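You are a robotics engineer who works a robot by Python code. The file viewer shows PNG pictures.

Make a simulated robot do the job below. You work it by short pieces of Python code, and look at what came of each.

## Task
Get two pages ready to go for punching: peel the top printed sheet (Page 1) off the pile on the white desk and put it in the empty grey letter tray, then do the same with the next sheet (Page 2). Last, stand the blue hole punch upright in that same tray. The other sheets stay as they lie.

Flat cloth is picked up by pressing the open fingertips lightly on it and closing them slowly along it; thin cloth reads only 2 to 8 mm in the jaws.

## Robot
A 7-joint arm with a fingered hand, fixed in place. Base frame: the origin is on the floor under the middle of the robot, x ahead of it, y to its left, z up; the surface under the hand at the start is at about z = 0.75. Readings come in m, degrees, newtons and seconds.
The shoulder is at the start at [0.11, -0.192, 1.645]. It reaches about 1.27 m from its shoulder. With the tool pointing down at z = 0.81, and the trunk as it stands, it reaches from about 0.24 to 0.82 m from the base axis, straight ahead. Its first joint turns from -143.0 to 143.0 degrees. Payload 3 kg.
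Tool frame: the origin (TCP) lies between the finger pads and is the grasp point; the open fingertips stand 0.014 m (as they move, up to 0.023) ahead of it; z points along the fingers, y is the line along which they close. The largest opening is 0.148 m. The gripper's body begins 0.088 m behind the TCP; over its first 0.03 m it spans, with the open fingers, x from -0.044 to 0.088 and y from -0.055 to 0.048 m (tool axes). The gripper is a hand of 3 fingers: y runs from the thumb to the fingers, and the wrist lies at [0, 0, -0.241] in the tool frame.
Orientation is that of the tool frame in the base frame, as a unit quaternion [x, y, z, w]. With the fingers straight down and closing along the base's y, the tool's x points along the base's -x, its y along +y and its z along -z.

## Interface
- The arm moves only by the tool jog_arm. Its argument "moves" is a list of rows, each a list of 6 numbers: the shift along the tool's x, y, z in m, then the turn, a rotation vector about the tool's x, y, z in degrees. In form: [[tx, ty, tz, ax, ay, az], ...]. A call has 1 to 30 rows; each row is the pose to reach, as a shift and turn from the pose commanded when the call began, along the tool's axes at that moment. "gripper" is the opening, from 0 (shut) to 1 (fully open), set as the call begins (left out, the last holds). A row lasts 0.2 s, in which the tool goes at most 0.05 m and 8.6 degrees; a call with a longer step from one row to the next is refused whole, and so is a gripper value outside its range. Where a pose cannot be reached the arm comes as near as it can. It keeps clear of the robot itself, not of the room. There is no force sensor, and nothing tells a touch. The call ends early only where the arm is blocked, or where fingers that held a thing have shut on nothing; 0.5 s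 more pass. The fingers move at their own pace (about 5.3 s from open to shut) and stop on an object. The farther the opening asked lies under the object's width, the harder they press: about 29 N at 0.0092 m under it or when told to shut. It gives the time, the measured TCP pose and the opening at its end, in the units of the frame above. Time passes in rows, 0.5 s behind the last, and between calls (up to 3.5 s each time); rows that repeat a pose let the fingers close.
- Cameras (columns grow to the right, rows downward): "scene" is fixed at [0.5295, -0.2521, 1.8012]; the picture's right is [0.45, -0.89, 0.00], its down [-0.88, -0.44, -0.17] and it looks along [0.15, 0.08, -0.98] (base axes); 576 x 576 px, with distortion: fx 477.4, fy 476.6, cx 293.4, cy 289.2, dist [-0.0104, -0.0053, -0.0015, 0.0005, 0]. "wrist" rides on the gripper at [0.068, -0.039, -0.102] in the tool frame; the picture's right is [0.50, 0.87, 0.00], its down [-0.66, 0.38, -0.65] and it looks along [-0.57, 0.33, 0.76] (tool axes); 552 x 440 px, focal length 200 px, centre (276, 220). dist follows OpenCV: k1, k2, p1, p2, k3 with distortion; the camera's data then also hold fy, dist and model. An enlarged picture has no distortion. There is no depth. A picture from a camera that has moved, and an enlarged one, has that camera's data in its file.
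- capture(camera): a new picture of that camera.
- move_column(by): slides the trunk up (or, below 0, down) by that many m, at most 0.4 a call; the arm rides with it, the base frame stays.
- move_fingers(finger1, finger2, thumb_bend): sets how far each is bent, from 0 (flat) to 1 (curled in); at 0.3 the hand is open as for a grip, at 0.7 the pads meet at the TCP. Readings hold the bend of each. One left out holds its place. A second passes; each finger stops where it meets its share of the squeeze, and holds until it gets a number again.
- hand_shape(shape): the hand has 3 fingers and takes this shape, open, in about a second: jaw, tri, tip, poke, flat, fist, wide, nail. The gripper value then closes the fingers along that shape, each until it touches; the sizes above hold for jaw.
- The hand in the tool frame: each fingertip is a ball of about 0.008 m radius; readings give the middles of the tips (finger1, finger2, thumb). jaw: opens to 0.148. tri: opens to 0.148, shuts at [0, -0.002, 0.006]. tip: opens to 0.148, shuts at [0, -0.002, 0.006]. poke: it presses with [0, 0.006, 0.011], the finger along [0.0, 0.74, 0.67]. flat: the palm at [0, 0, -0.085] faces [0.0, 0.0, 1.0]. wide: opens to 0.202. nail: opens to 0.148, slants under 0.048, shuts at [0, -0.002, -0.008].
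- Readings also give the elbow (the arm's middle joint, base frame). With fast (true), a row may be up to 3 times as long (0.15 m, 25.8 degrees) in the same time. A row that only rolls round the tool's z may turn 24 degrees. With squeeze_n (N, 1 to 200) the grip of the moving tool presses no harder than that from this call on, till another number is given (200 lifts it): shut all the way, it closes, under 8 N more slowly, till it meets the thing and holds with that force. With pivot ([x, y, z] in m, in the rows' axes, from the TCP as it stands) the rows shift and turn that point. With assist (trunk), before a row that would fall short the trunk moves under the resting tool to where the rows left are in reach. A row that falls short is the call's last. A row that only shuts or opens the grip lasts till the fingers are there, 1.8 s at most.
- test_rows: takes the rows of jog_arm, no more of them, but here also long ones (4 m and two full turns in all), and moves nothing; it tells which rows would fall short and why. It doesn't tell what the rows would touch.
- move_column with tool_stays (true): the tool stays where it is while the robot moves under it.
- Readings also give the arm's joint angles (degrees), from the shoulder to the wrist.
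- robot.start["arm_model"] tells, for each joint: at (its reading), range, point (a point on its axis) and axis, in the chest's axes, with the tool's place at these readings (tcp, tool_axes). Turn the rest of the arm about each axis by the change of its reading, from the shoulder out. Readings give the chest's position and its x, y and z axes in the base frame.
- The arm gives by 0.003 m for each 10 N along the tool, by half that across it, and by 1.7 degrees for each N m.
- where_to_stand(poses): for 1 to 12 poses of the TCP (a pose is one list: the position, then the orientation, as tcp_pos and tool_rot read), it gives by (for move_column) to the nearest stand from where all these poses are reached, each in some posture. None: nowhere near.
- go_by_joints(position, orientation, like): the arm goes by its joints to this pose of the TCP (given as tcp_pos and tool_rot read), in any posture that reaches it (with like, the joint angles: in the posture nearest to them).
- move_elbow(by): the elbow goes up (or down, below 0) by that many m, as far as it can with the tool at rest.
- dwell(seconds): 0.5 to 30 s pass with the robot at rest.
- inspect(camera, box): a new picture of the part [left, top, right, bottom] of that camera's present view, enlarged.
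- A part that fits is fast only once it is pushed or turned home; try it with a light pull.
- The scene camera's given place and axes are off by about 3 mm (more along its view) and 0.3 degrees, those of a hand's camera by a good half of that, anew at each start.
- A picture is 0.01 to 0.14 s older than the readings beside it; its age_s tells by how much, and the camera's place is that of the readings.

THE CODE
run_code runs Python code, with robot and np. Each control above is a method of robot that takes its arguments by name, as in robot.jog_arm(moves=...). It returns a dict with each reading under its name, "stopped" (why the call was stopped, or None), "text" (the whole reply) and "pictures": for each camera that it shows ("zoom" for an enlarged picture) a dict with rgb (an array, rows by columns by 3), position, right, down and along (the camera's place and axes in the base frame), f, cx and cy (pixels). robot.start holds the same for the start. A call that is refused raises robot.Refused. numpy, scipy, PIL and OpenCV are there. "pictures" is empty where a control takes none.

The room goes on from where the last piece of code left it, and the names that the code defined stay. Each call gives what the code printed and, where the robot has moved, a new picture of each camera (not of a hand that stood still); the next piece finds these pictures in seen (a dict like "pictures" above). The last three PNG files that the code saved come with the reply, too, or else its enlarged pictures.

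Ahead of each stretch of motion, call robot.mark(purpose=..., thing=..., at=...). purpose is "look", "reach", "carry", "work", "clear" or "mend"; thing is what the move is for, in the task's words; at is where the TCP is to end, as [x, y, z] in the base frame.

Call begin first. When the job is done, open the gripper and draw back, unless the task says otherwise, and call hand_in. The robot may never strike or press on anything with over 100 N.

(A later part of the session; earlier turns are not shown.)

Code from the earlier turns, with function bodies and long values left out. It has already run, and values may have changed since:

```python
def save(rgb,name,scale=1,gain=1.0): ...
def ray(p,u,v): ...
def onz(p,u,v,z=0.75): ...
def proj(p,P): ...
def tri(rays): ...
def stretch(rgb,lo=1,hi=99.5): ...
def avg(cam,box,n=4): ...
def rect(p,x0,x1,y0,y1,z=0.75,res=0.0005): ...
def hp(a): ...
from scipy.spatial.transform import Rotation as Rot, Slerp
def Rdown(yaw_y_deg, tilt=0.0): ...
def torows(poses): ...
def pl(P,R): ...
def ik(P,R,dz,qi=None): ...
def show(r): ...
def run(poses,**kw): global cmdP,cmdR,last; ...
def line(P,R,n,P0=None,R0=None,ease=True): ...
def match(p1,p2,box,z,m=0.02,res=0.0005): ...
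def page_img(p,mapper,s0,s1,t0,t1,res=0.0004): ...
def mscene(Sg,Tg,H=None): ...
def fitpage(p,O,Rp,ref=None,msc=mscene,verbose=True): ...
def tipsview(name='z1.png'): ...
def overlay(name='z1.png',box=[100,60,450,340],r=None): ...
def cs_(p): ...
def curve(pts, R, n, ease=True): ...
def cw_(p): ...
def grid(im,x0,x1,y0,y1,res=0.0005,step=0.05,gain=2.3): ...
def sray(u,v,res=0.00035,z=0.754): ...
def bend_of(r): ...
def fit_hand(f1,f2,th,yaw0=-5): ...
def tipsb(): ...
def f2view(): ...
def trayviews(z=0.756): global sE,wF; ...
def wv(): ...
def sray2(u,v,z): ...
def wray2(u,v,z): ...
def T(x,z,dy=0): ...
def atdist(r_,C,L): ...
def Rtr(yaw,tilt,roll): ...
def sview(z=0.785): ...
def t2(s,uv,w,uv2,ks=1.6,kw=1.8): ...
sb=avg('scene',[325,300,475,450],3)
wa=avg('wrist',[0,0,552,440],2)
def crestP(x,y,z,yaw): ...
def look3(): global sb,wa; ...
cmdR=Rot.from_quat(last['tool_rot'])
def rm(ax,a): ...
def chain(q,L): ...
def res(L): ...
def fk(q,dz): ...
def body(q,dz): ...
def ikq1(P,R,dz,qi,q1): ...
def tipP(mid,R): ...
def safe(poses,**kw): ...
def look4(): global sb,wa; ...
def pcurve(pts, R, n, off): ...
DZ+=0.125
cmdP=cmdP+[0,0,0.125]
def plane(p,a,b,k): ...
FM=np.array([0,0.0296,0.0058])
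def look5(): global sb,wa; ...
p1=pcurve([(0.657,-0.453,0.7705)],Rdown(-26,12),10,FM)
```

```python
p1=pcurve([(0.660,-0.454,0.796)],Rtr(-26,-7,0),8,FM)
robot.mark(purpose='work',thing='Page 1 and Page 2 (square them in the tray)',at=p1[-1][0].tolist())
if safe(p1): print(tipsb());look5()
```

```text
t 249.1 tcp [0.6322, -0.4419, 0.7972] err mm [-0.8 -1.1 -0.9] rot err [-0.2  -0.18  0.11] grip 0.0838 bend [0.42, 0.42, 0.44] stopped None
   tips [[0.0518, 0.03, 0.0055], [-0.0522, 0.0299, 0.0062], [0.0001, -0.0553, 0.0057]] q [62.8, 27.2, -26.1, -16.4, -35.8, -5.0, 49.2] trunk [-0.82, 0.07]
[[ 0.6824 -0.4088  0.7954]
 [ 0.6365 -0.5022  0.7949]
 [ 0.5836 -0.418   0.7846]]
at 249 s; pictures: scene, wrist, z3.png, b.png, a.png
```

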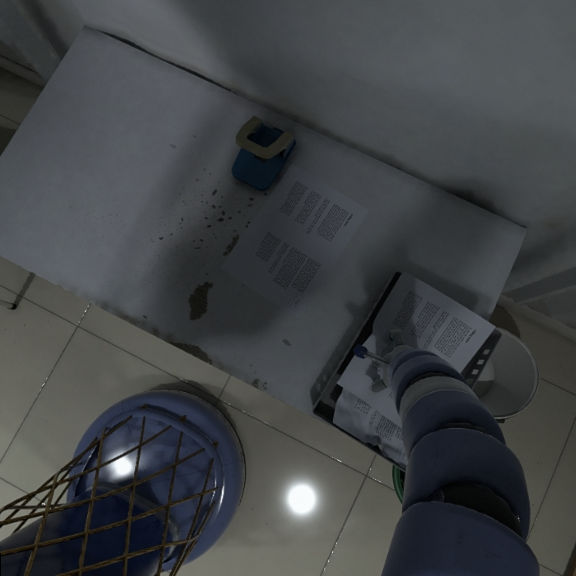

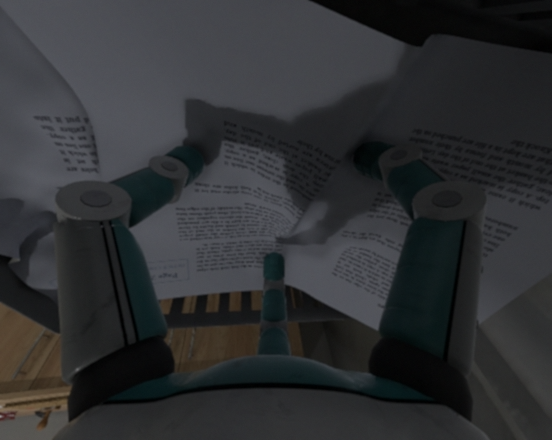

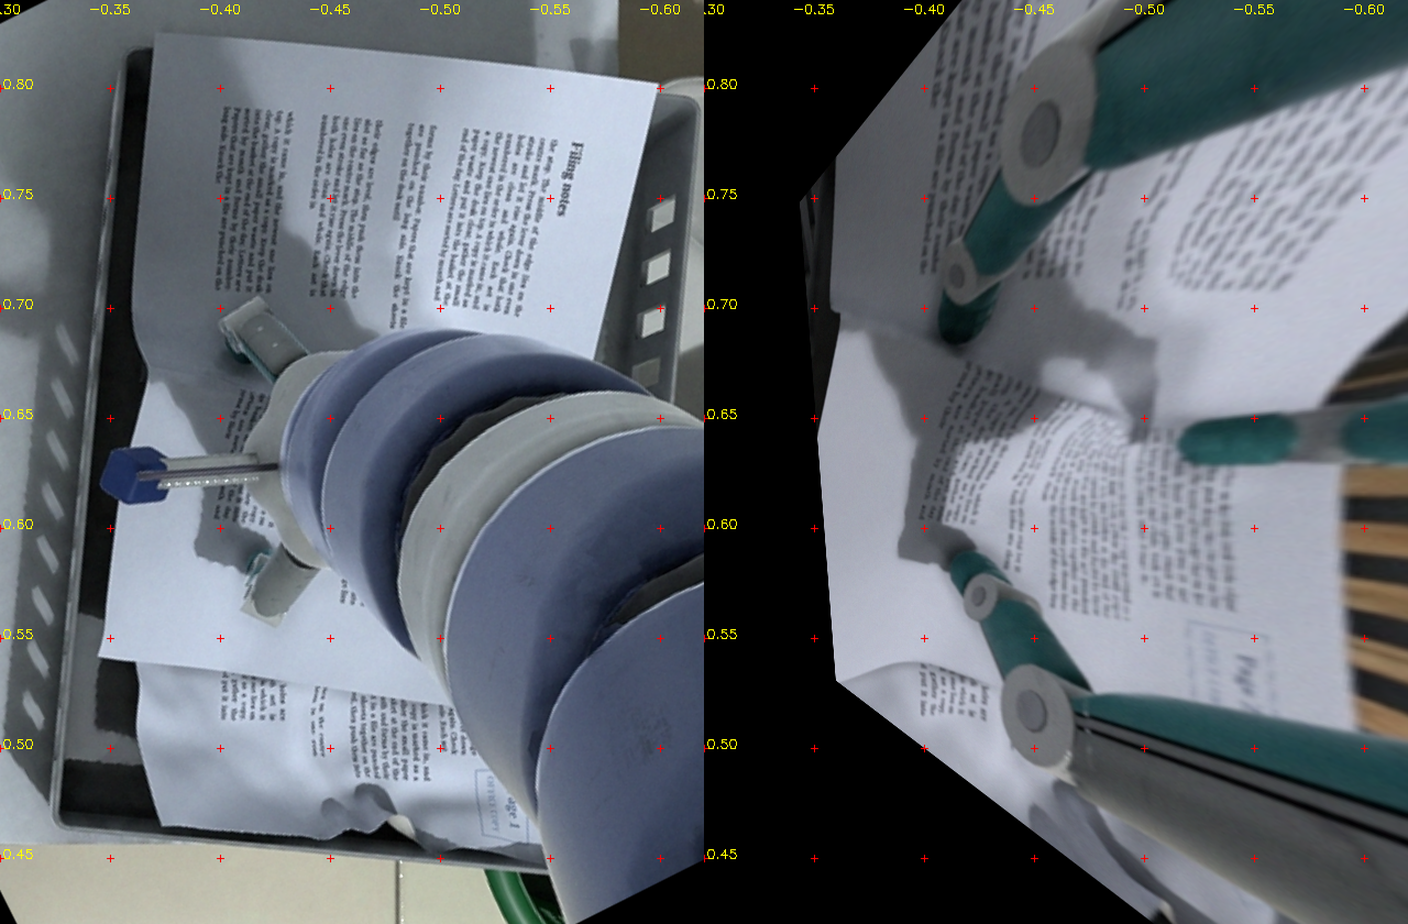

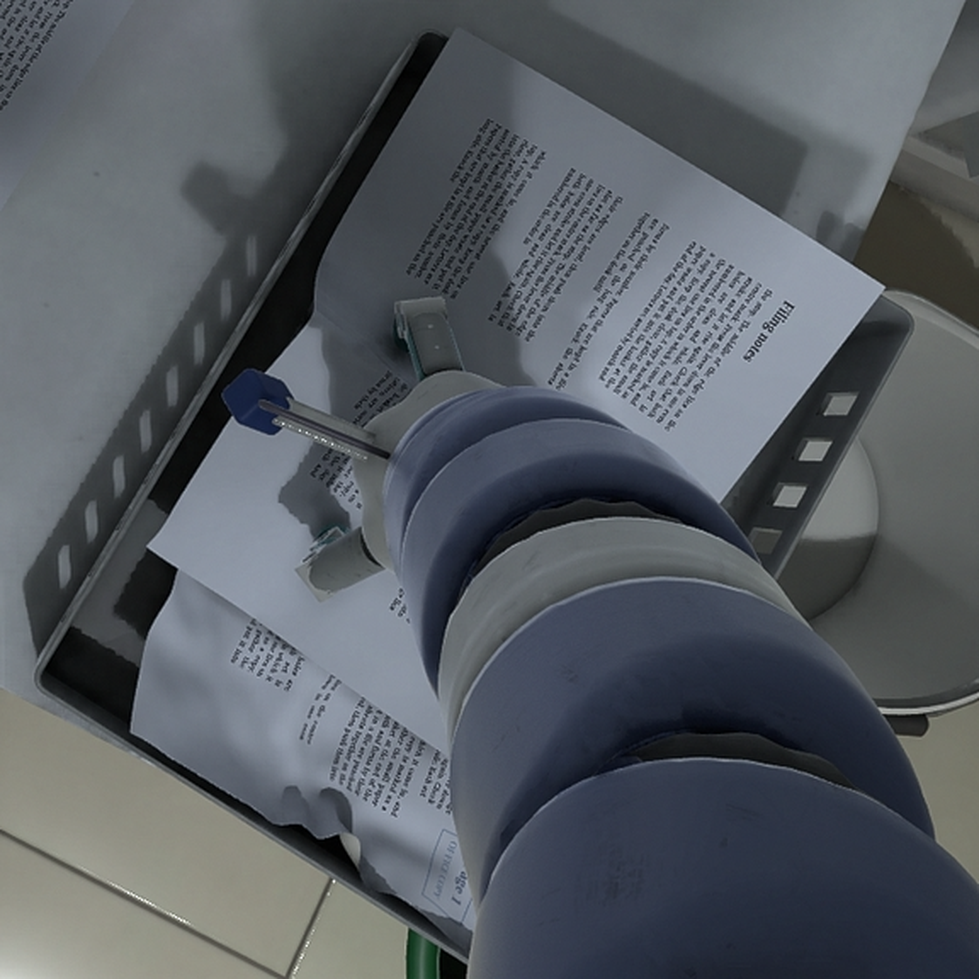

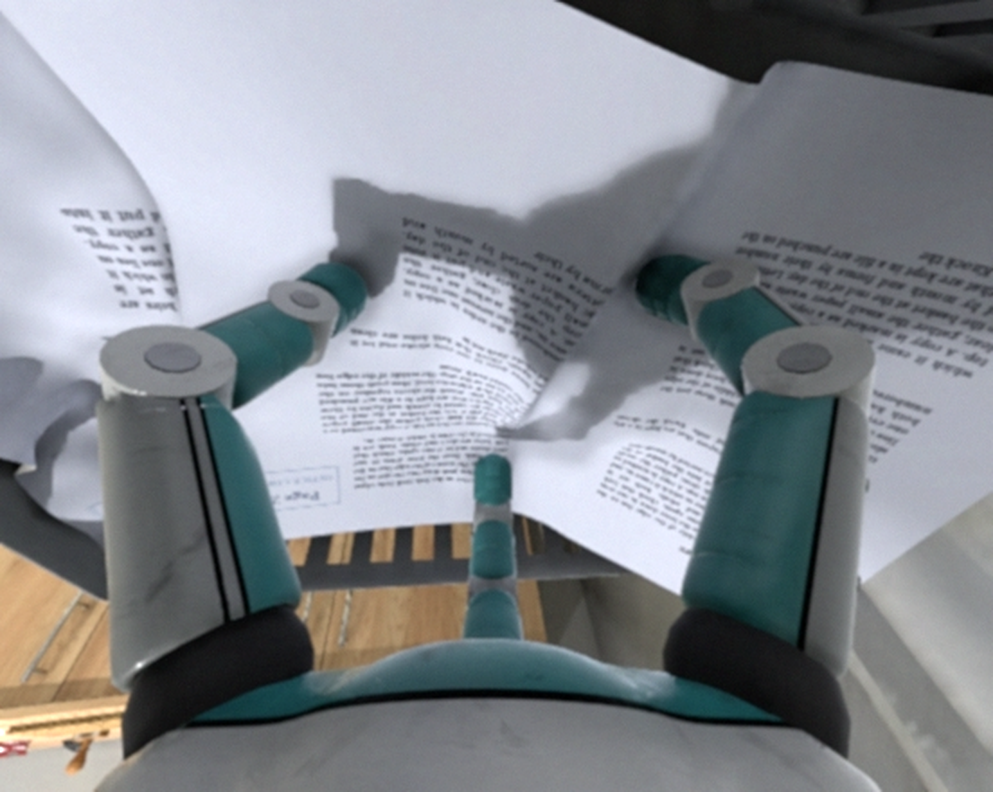

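```python
TH=np.array([0,-0.0553,0.0057])
p1=pcurve([(0.580,-0.419,0.780),(0.560,-0.420,0.779)],Rtr(-24,-8,0),8,TH)
robot.mark(purpose='work',thing='Page 2 (slide it fully into the tray)',at=p1[-1][0].tolist())
last=robot.move_column(by=0.06,tool_stays=True);DZ+=0.06;show(last)
if safe(p1): print(tipsb())
look5()
```

```text
t 250.9 tcp [0.6324, -0.4423, 0.7957] err mm [-0.6 -1.5 -2.4] rot err [-0.03 -0.21  0.01] grip 0.0838 bend [0.42, 0.42, 0.44] stopped None
   tips [[0.0518, 0.03, 0.0055], [-0.0522, 0.0299, 0.0062], [0.0001, -0.0553, 0.0057]] q [62.3, 22.9, -21.2, -12.7, -44.6, -7.2, 45.0] trunk [-0.88, 0.01]
t 253.8 tcp [0.6085, -0.4442, 0.7915] err mm [-0.8 -2.2 -0.8] rot err [ 0.2  -0.04  0.56] grip 0.0838 bend [0.42, 0.42, 0.44] stopped None
   tips [[0.0518, 0.03, 0.0055], [-0.0522, 0.0299, 0.0062], [0.0001, -0.0553, 0.0057]] q [74.1, 21.3, -25.5, -12.5, -54.9, -8.1, 47.9] trunk [-0.88, 0.01]
[[ 0.6577 -0.4098  0.7902]
 [ 0.6145 -0.5043  0.7894]
 [ 0.5594 -0.4216  0.7784]]
at 254 s; pictures: scene, wrist, z3.png, b.png, a.png
```

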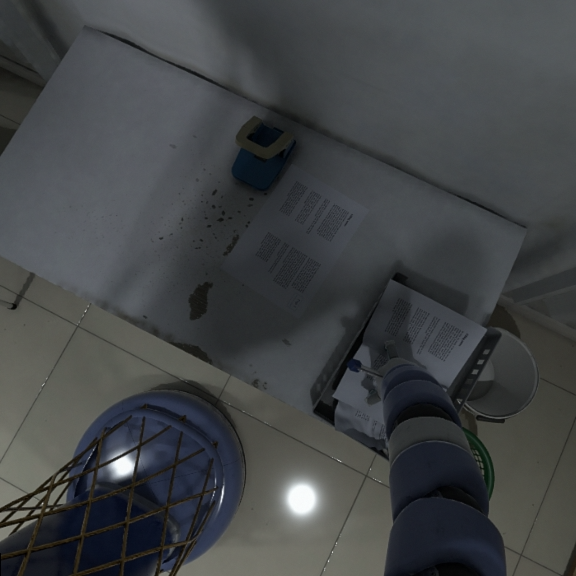

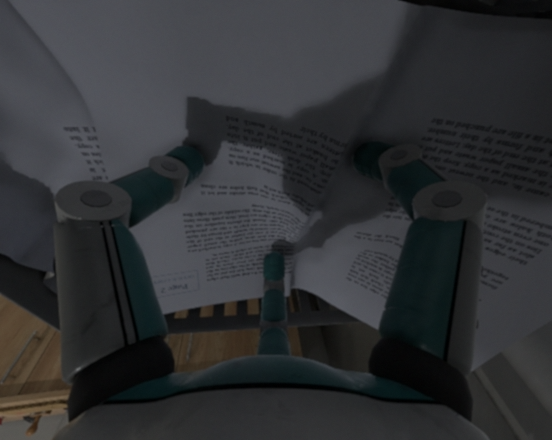

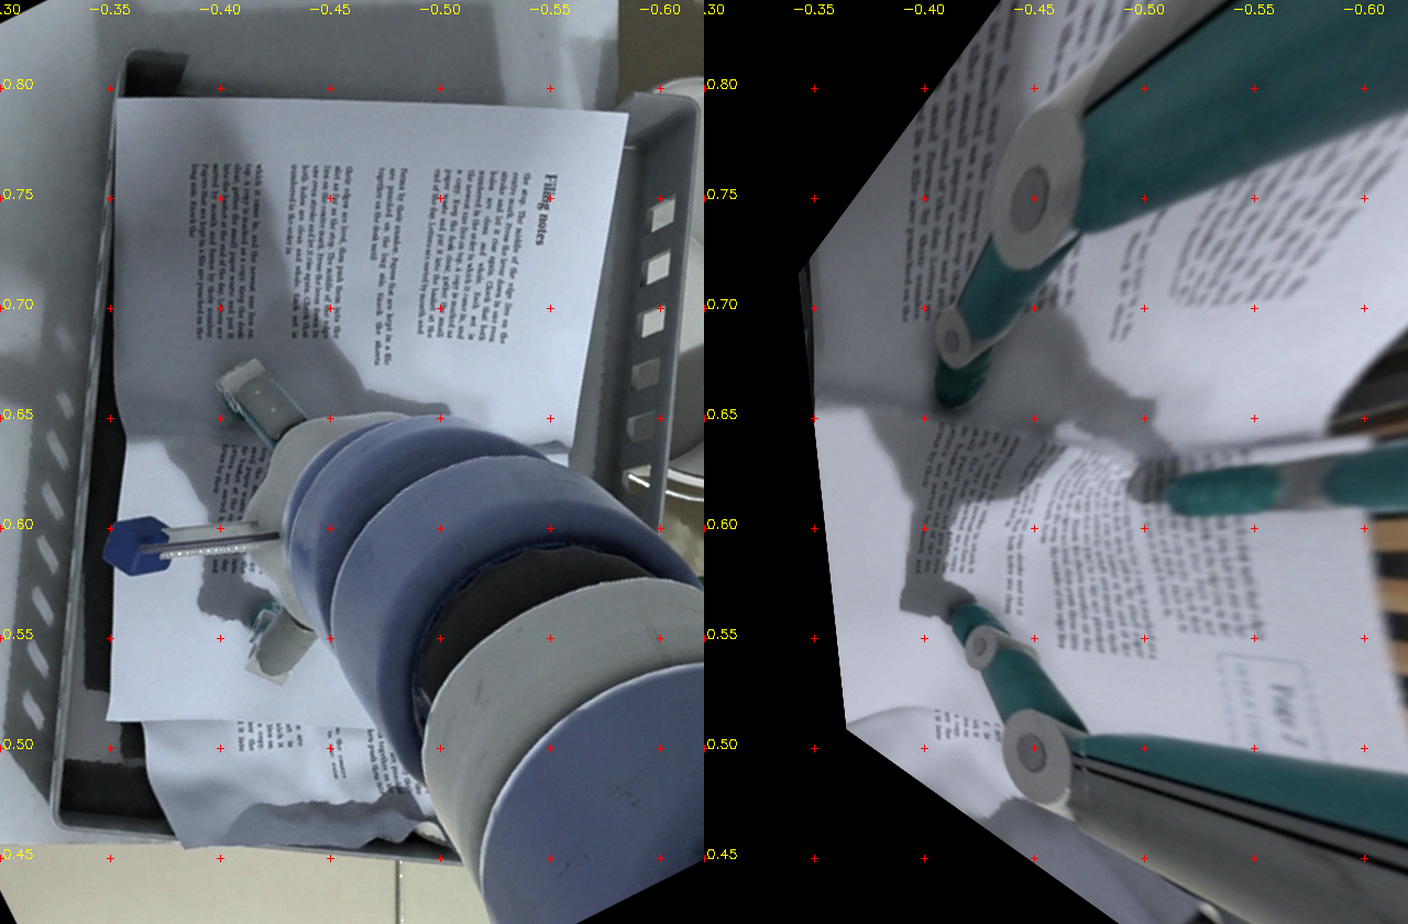

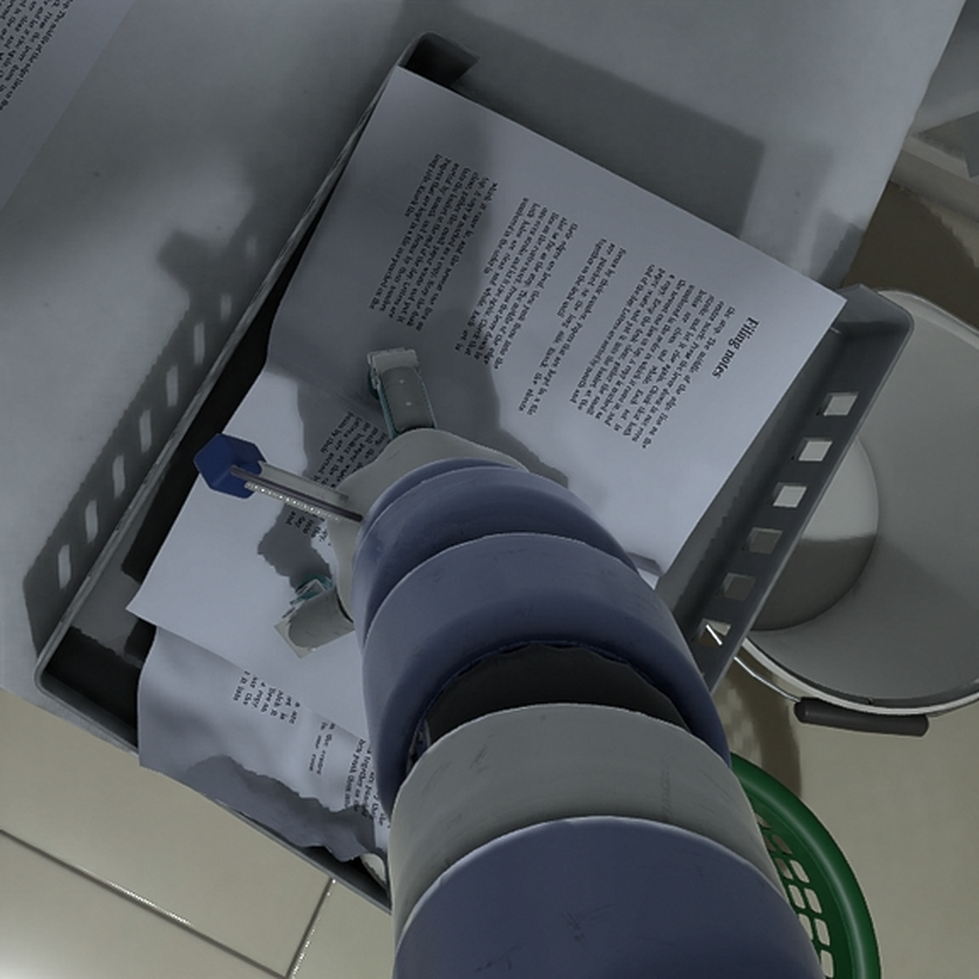

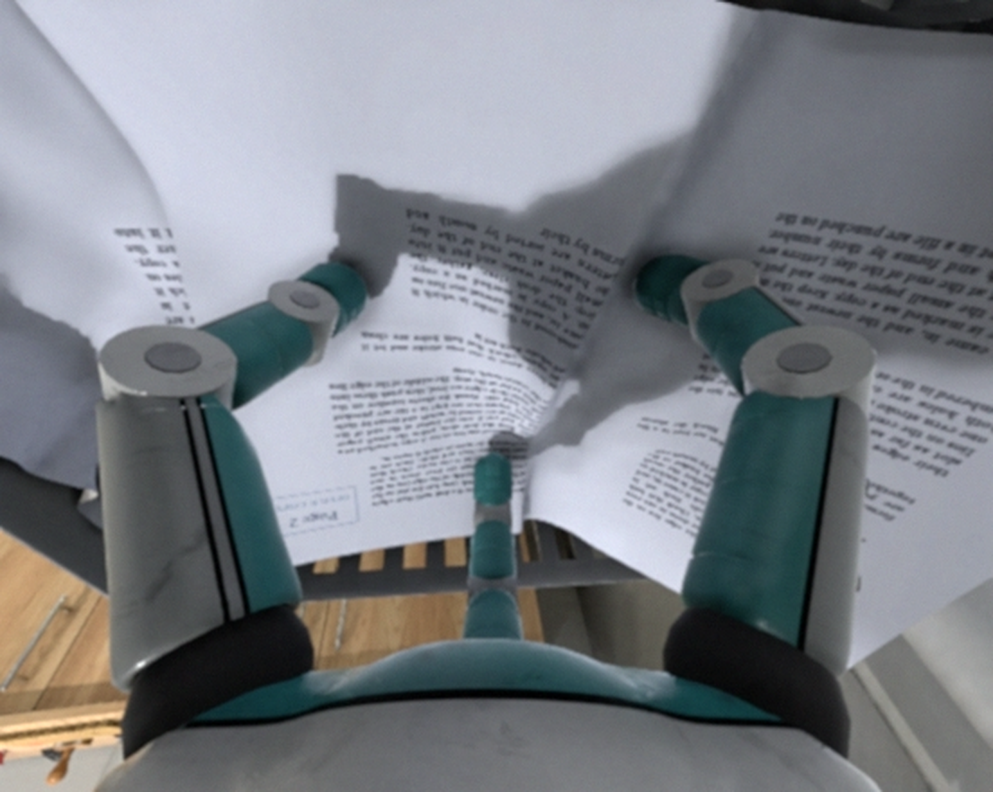

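```python
P=np.array([0.60,-0.455,0.865])
robot.mark(purpose='clear',thing='Page 2',at=P.tolist())
if safe(curve([cmdP+[0.004,0,0.025],P],Rtr(-32,4,12),8)): print(tipsb());look5()
```

```text
t 256.1 tcp [0.5984, -0.4561, 0.8638] err mm [-1.6 -1.1 -1.2] rot err [-0.14 -0.26  0.22] grip 0.0838 bend [0.42, 0.42, 0.44] stopped None
   tips [[0.0518, 0.03, 0.0055], [-0.0522, 0.0299, 0.0062], [0.0001, -0.0553, 0.0057]] q [90.0, 21.4, -30.9, -9.4, -15.6, -14.8, 14.1] trunk [-0.88, 0.01]
[[ 0.6517 -0.4284  0.8669]
 [ 0.5961 -0.5136  0.8451]
 [ 0.5521 -0.4254  0.862 ]]
at 256 s; pictures: scene, wrist, z3.png, b.png, a.png
```

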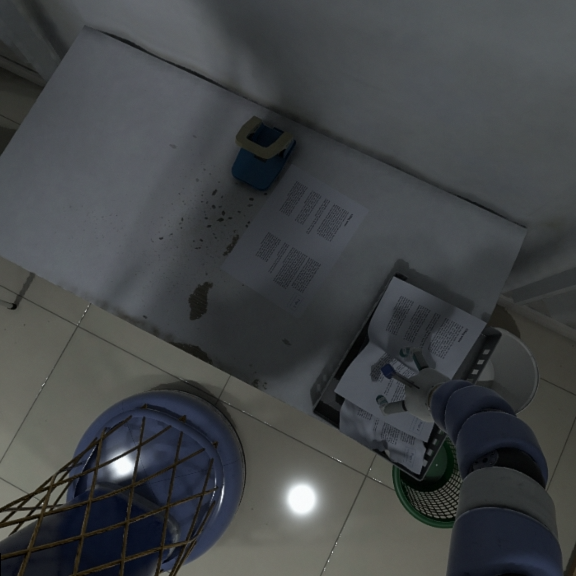

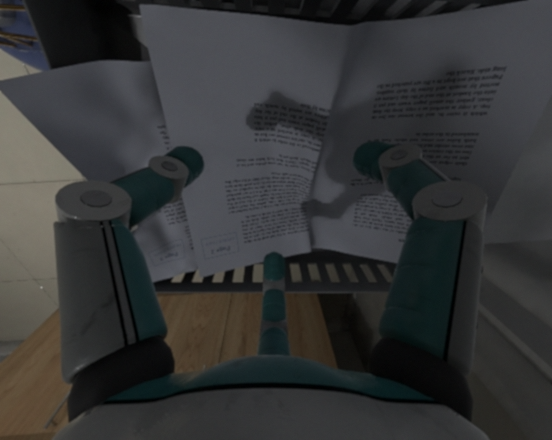

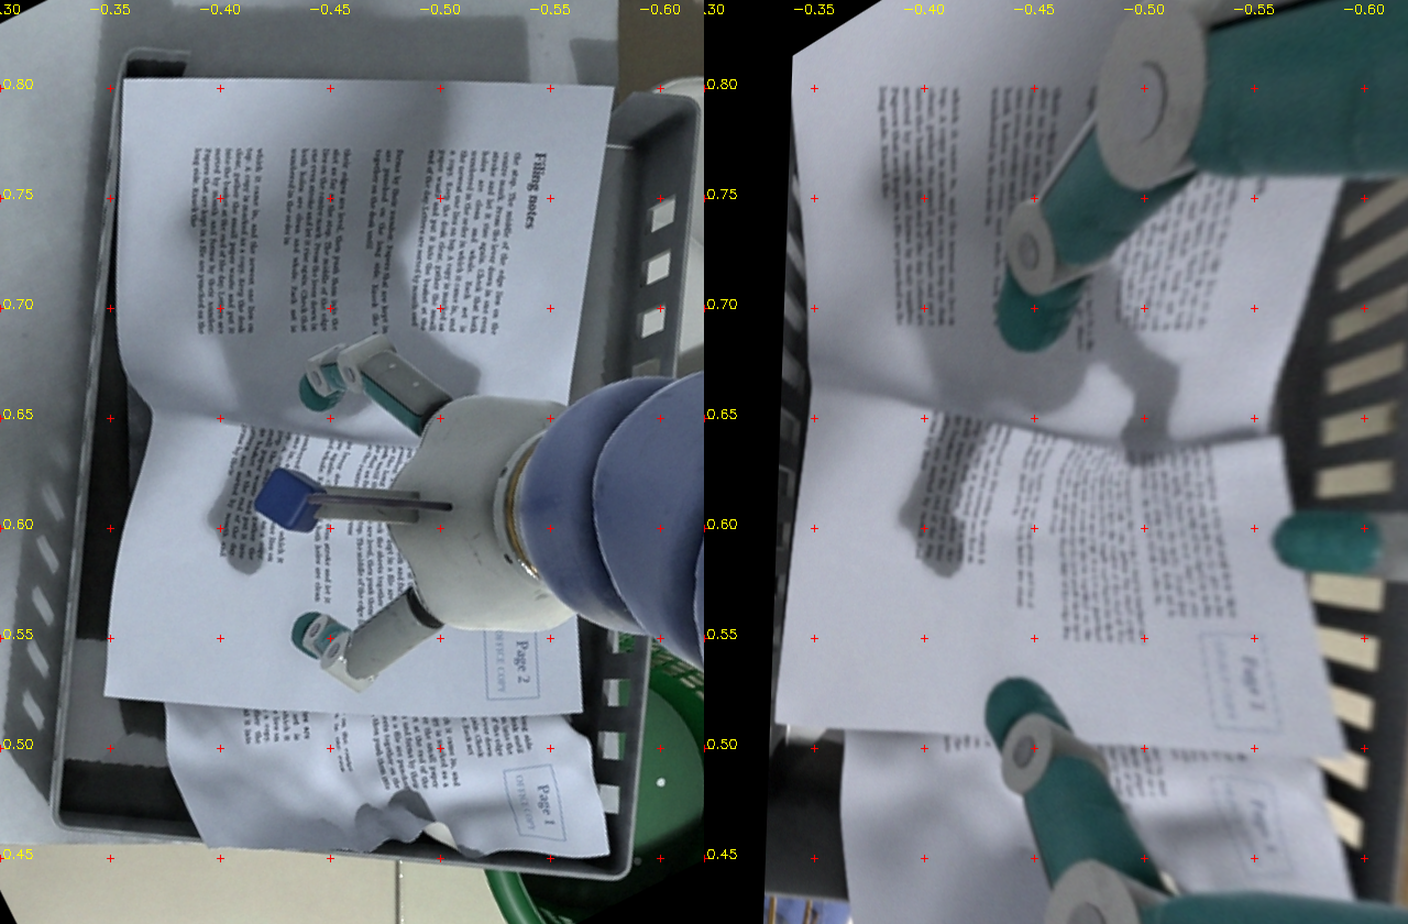

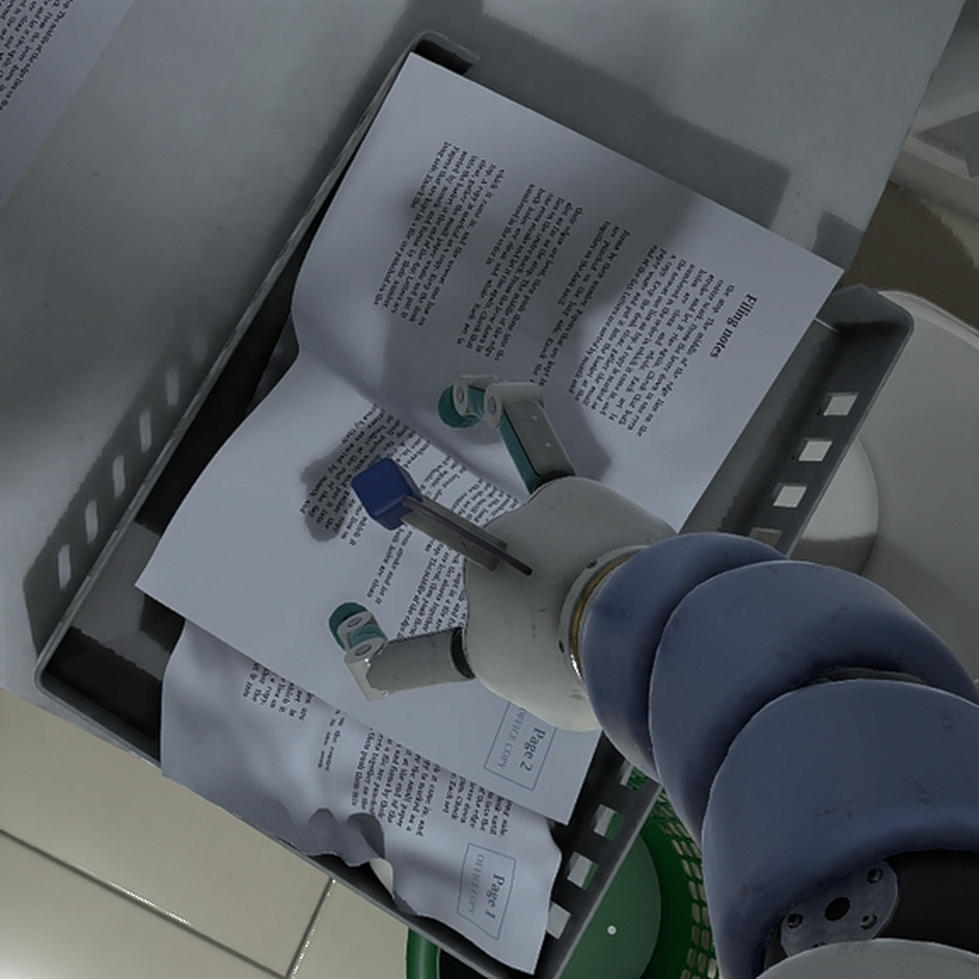

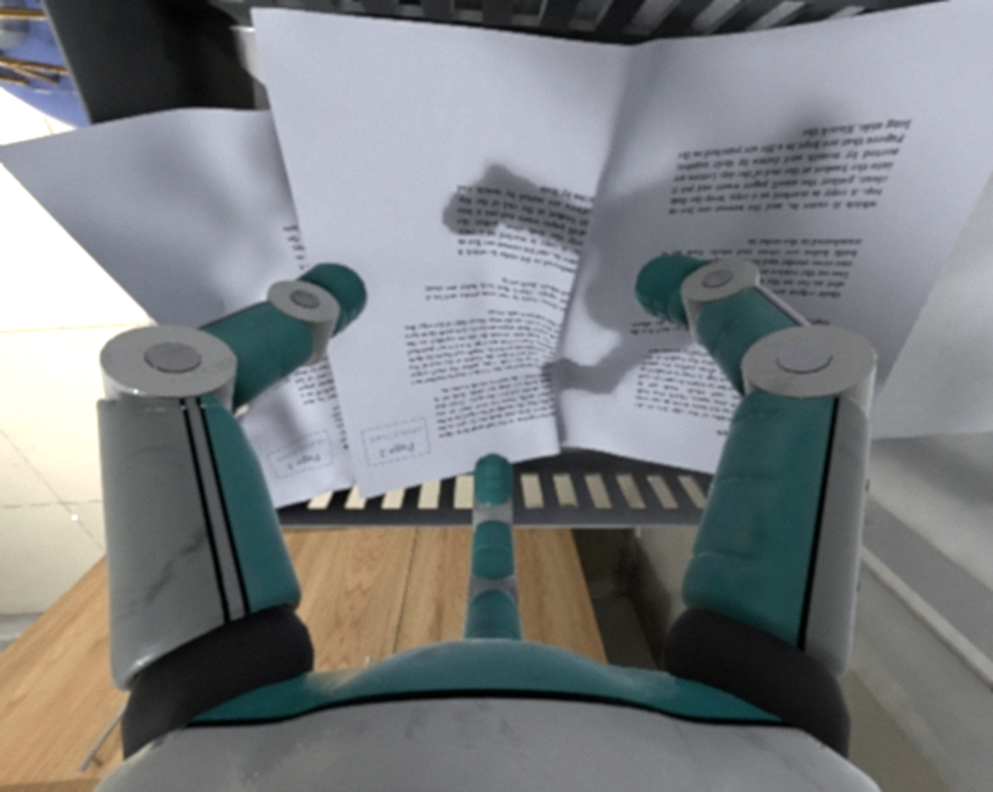

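```python
def t3(a,b): return t2(sb,a,wa,b,1.7,1.8)
print('P2 NL',t3((135,587),(251,8)))
print('P2 NR',t3((571,825),(362,498)))
print('P2 crease L',t3((298,358),(632,44)))
print('P1 NL',t3((162,776),(-8,148)))
print('long',t3((443,143),(910,124)))
print('punched in the',t3((378,302),(680,155)))
print('month and',t3((303,512),(457,189)))
print('which',t3((493,170),(877,205)))
print('numbered far',t3((530,187),(862,243)))
print('stamp2 NR',t3((527,792),(368,467)))
print('stamp1',t3((508,957),(277,478)))
print('sheets together',t3((599,735),(438,478)))
print([onz(cw_(wa),560/1.8,452/1.8,z).round(3) for z in (0.76,0.775,0.79)])
print([onz(cs_(sb),843/1.7,269/1.7,z).round(3) for z in (0.80,0.82,0.84)],[onz(cs_(sb),411/1.7,53/1.7,z).round(3) for z in (0.80,0.82,0.84)])
```

```text
P2 NL (array([ 0.524, -0.344,  0.806]), array([0.0014, 0.0014]))
P2 NR (array([ 0.517, -0.554,  0.816]), array([0.0004, 0.0004]))
P2 crease L (array([ 0.643, -0.364,  0.835]), array([0.0013, 0.0013]))
P1 NL (array([ 0.459, -0.384,  0.847]), array([0.001, 0.001]))
long (array([ 0.763, -0.384,  0.813]), array([0.0011, 0.0011]))
punched in the (array([ 0.688, -0.39 ,  0.788]), array([0.0005, 0.0005]))
month and (array([ 0.587, -0.398,  0.795]), array([0.0007, 0.0007]))
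which (array([ 0.761, -0.41 ,  0.814]), array([0.0022, 0.0022]))
numbered far (array([ 0.761, -0.427,  0.815]), array([0.0005, 0.0005]))
stamp2 NR (array([ 0.522, -0.534,  0.811]), array([0.0012, 0.0012]))
stamp1 (array([ 0.453, -0.559,  0.789]), array([0.002, 0.002]))
sheets together (array([ 0.559, -0.555,  0.8  ]), array([0.0013, 0.0013]))
[array([ 0.646, -0.573,  0.76 ]), array([ 0.642, -0.561,  0.775]), array([ 0.639, -0.549,  0.79 ])]
[array([ 0.794, -0.571,  0.8  ]), array([ 0.789, -0.564,  0.82 ]), array([ 0.783, -0.558,  0.84 ])] [array([ 0.797, -0.354,  0.8  ]), array([ 0.791, -0.352,  0.82 ]), array([ 0.786, -0.35 ,  0.84 ])]
at 256 s; pictures: none, as the robot has not moved
```

```python
TM=(np.array([0.0001,-0.0553,0.0057])+np.array([-0.0522,0.0299,0.0062]))/2
def Rb(lean,yaw=-63): return Rot.from_rotvec([0,np.radians(lean),0])*Rdown(yaw)   # lean>0: wrist away from the robot
Ra=Rb(6)
print(Ra.apply(last['fingertips'])-Ra.apply(TM),Ra.apply([0,0,-0.241]))
p1=pcurve([(0.52,-0.468,0.86),(0.497,-0.468,0.85),(0.496,-0.468,0.822)],Ra,7,TM)
sv=(cmdP,cmdR);cmdP,cmdR=p1[-1]
p2=pcurve([(0.496,-0.468,0.795),(0.503,-0.465,0.772),(0.522,-0.458,0.769)],Rb(-6),11,TM)
cmdP,cmdR=sv
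print(p2[-1][0]+p2[-1][1].apply(last['fingertips']))
robot.mark(purpose='mend',thing='Page 1 (press its end into the tray)',at=p2[-1][0].tolist())
if safe(p1+p2): print(tipsb());look5()
```

```text
[[ 0.0883 -0.0027 -0.0088]
 [-0.004  -0.0498  0.0002]
 [ 0.004   0.0498 -0.0002]] [0.0252 0.     0.2397]
[[ 0.6102 -0.4607  0.7787]
 [ 0.5181 -0.5078  0.7683]
 [ 0.5259 -0.4082  0.7697]]
t 260.3 tcp [0.5511, -0.459, 0.7773] err mm [ 0.9 -1.5 -0.6] rot err [-0.16 -0.27  0.36] grip 0.0838 bend [0.42, 0.42, 0.44] stopped None
   tips [[0.0518, 0.03, 0.0055], [-0.0522, 0.0299, 0.0062], [0.0001, -0.0553, 0.0057]] q [85.7, 20.3, -27.1, -13.1, -55.8, -8.1, 79.5] trunk [-0.88, 0.01]
[[ 0.6111 -0.4626  0.7779]
 [ 0.5186 -0.5092  0.768 ]
 [ 0.5271 -0.4096  0.7689]]
at 261 s; pictures: scene, wrist, z3.png, b.png, a.png
```

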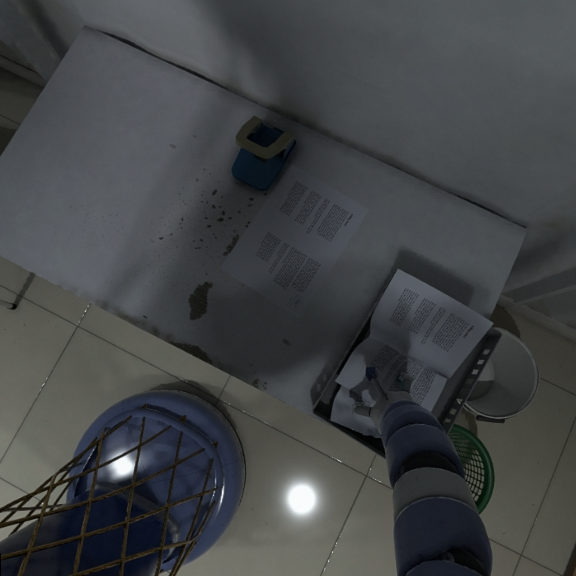

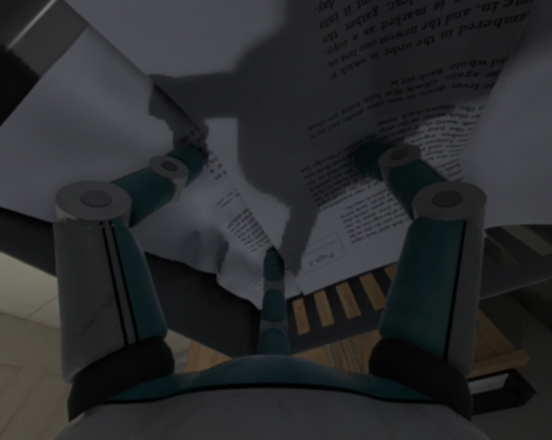

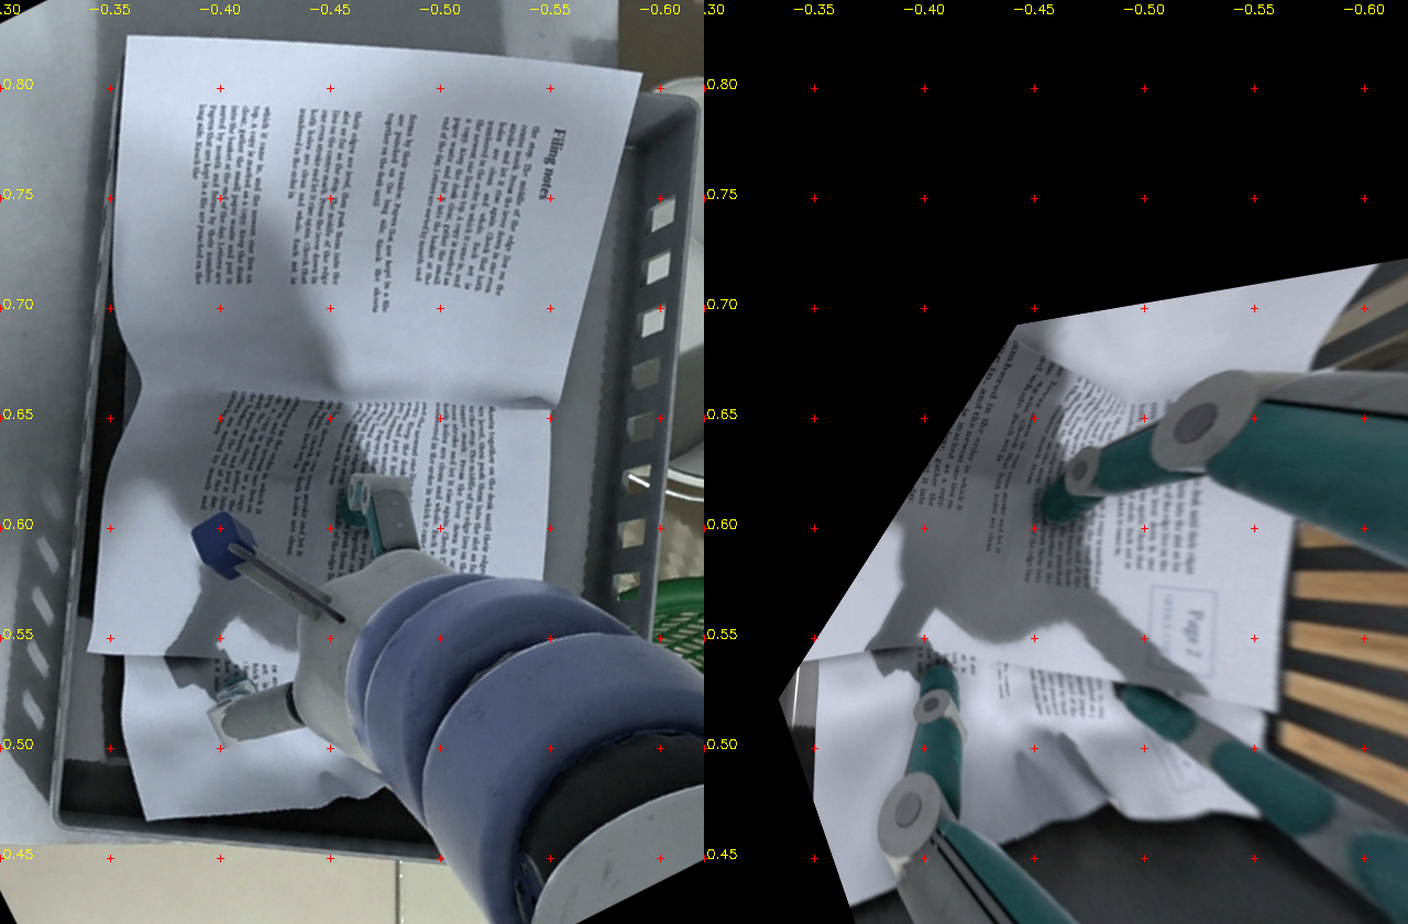

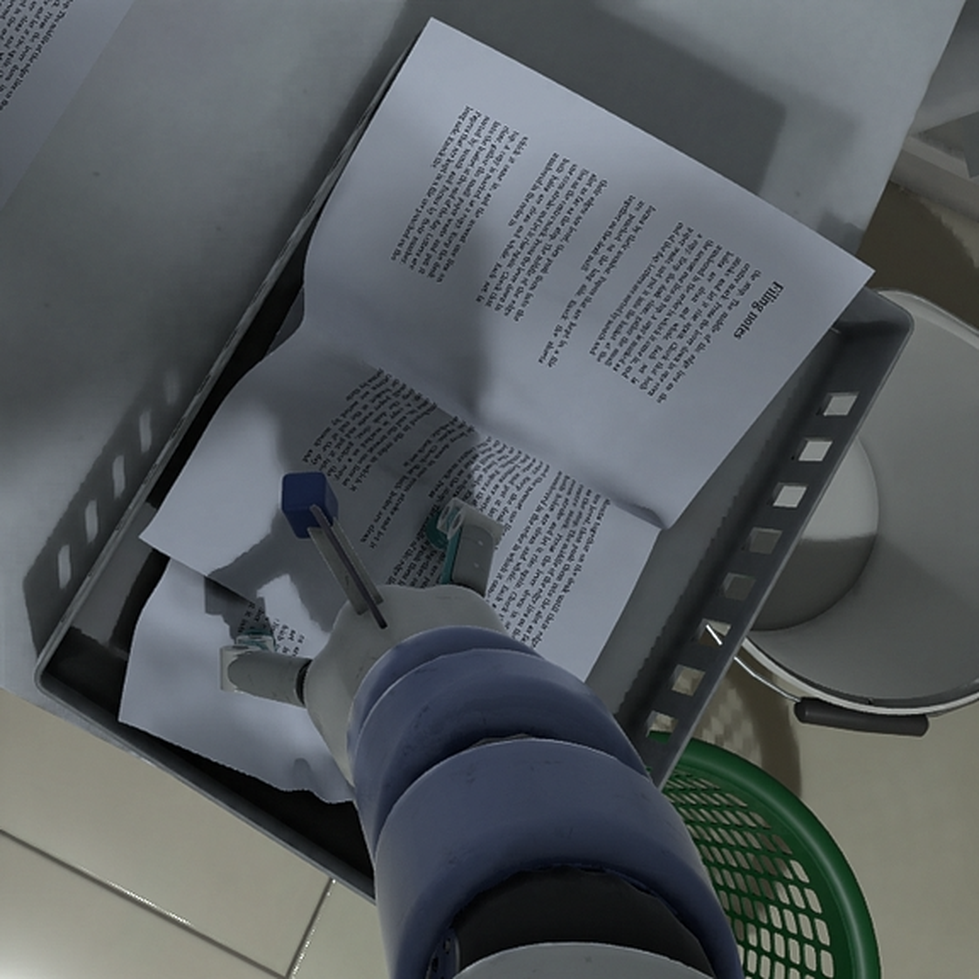

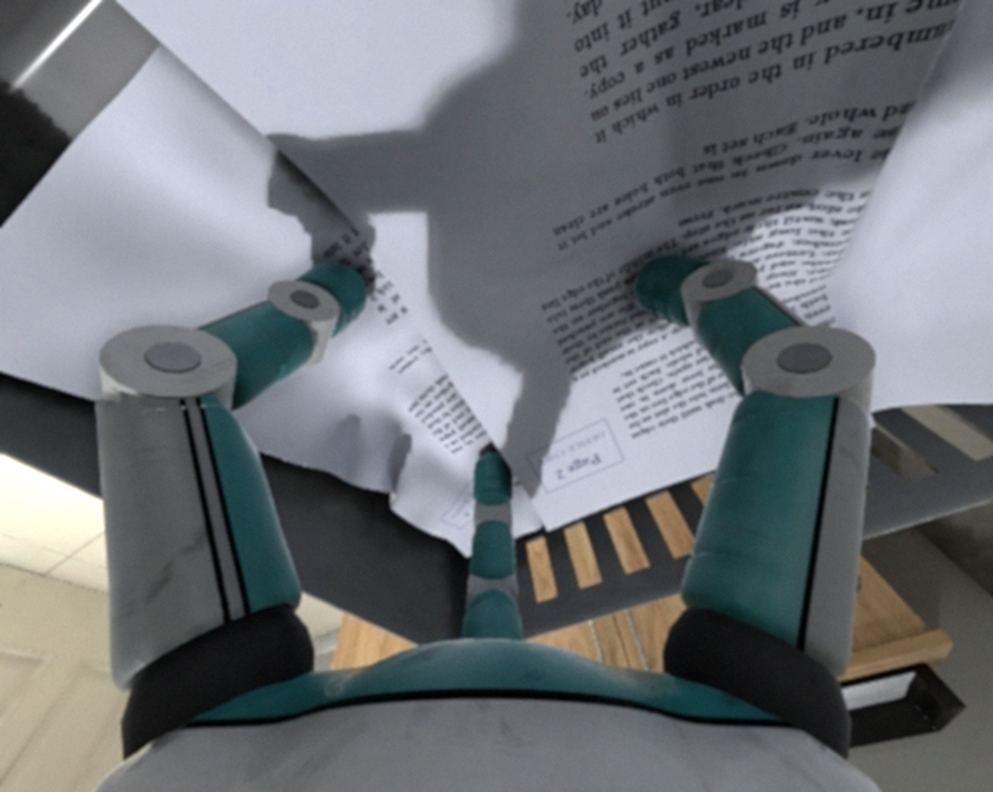

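```python
p1=pcurve([(0.518,-0.458,0.815),(0.520,-0.457,0.86),(0.560,-0.455,0.86),(0.558,-0.453,0.82),(0.554,-0.453,0.776)],Rb(-10),15,TM)
for P,R in p1: print((P+R.apply(TM)).round(3))
robot.mark(purpose='mend',thing='Page 2 (slide it fully into the tray)',at=p1[-1][0].tolist())
if safe(p1): print(tipsb());look5()
```

```text
[ 0.521 -0.458  0.778]
[ 0.521 -0.458  0.79 ]
[ 0.521 -0.458  0.802]
[ 0.523 -0.458  0.815]
[ 0.526 -0.457  0.827]
[ 0.531 -0.457  0.835]
[ 0.536 -0.456  0.84 ]
[ 0.542 -0.455  0.841]
[ 0.548 -0.455  0.837]
[ 0.552 -0.454  0.83 ]
[ 0.554 -0.454  0.819]
[ 0.555 -0.453  0.807]
[ 0.555 -0.453  0.795]
[ 0.555 -0.453  0.785]
[ 0.554 -0.453  0.776]
t 264.4 tcp [0.5813, -0.4549, 0.7843] err mm [-0.2 -2.4 -2.6] rot err [ 0.15 -0.18  0.55] grip 0.0838 bend [0.42, 0.42, 0.44] stopped None
   tips [[0.0518, 0.03, 0.0055], [-0.0522, 0.0299, 0.0062], [0.0001, -0.0553, 0.0057]] q [88.7, 19.4, -28.3, -12.2, -57.0, -8.1, 78.1] trunk [-0.88, 0.01]
[[ 0.6411 -0.4587  0.789 ]
 [ 0.5494 -0.5049  0.7725]
 [ 0.5581 -0.4053  0.7746]]
at 265 s; pictures: scene, wrist, z3.png, b.png, a.png
```

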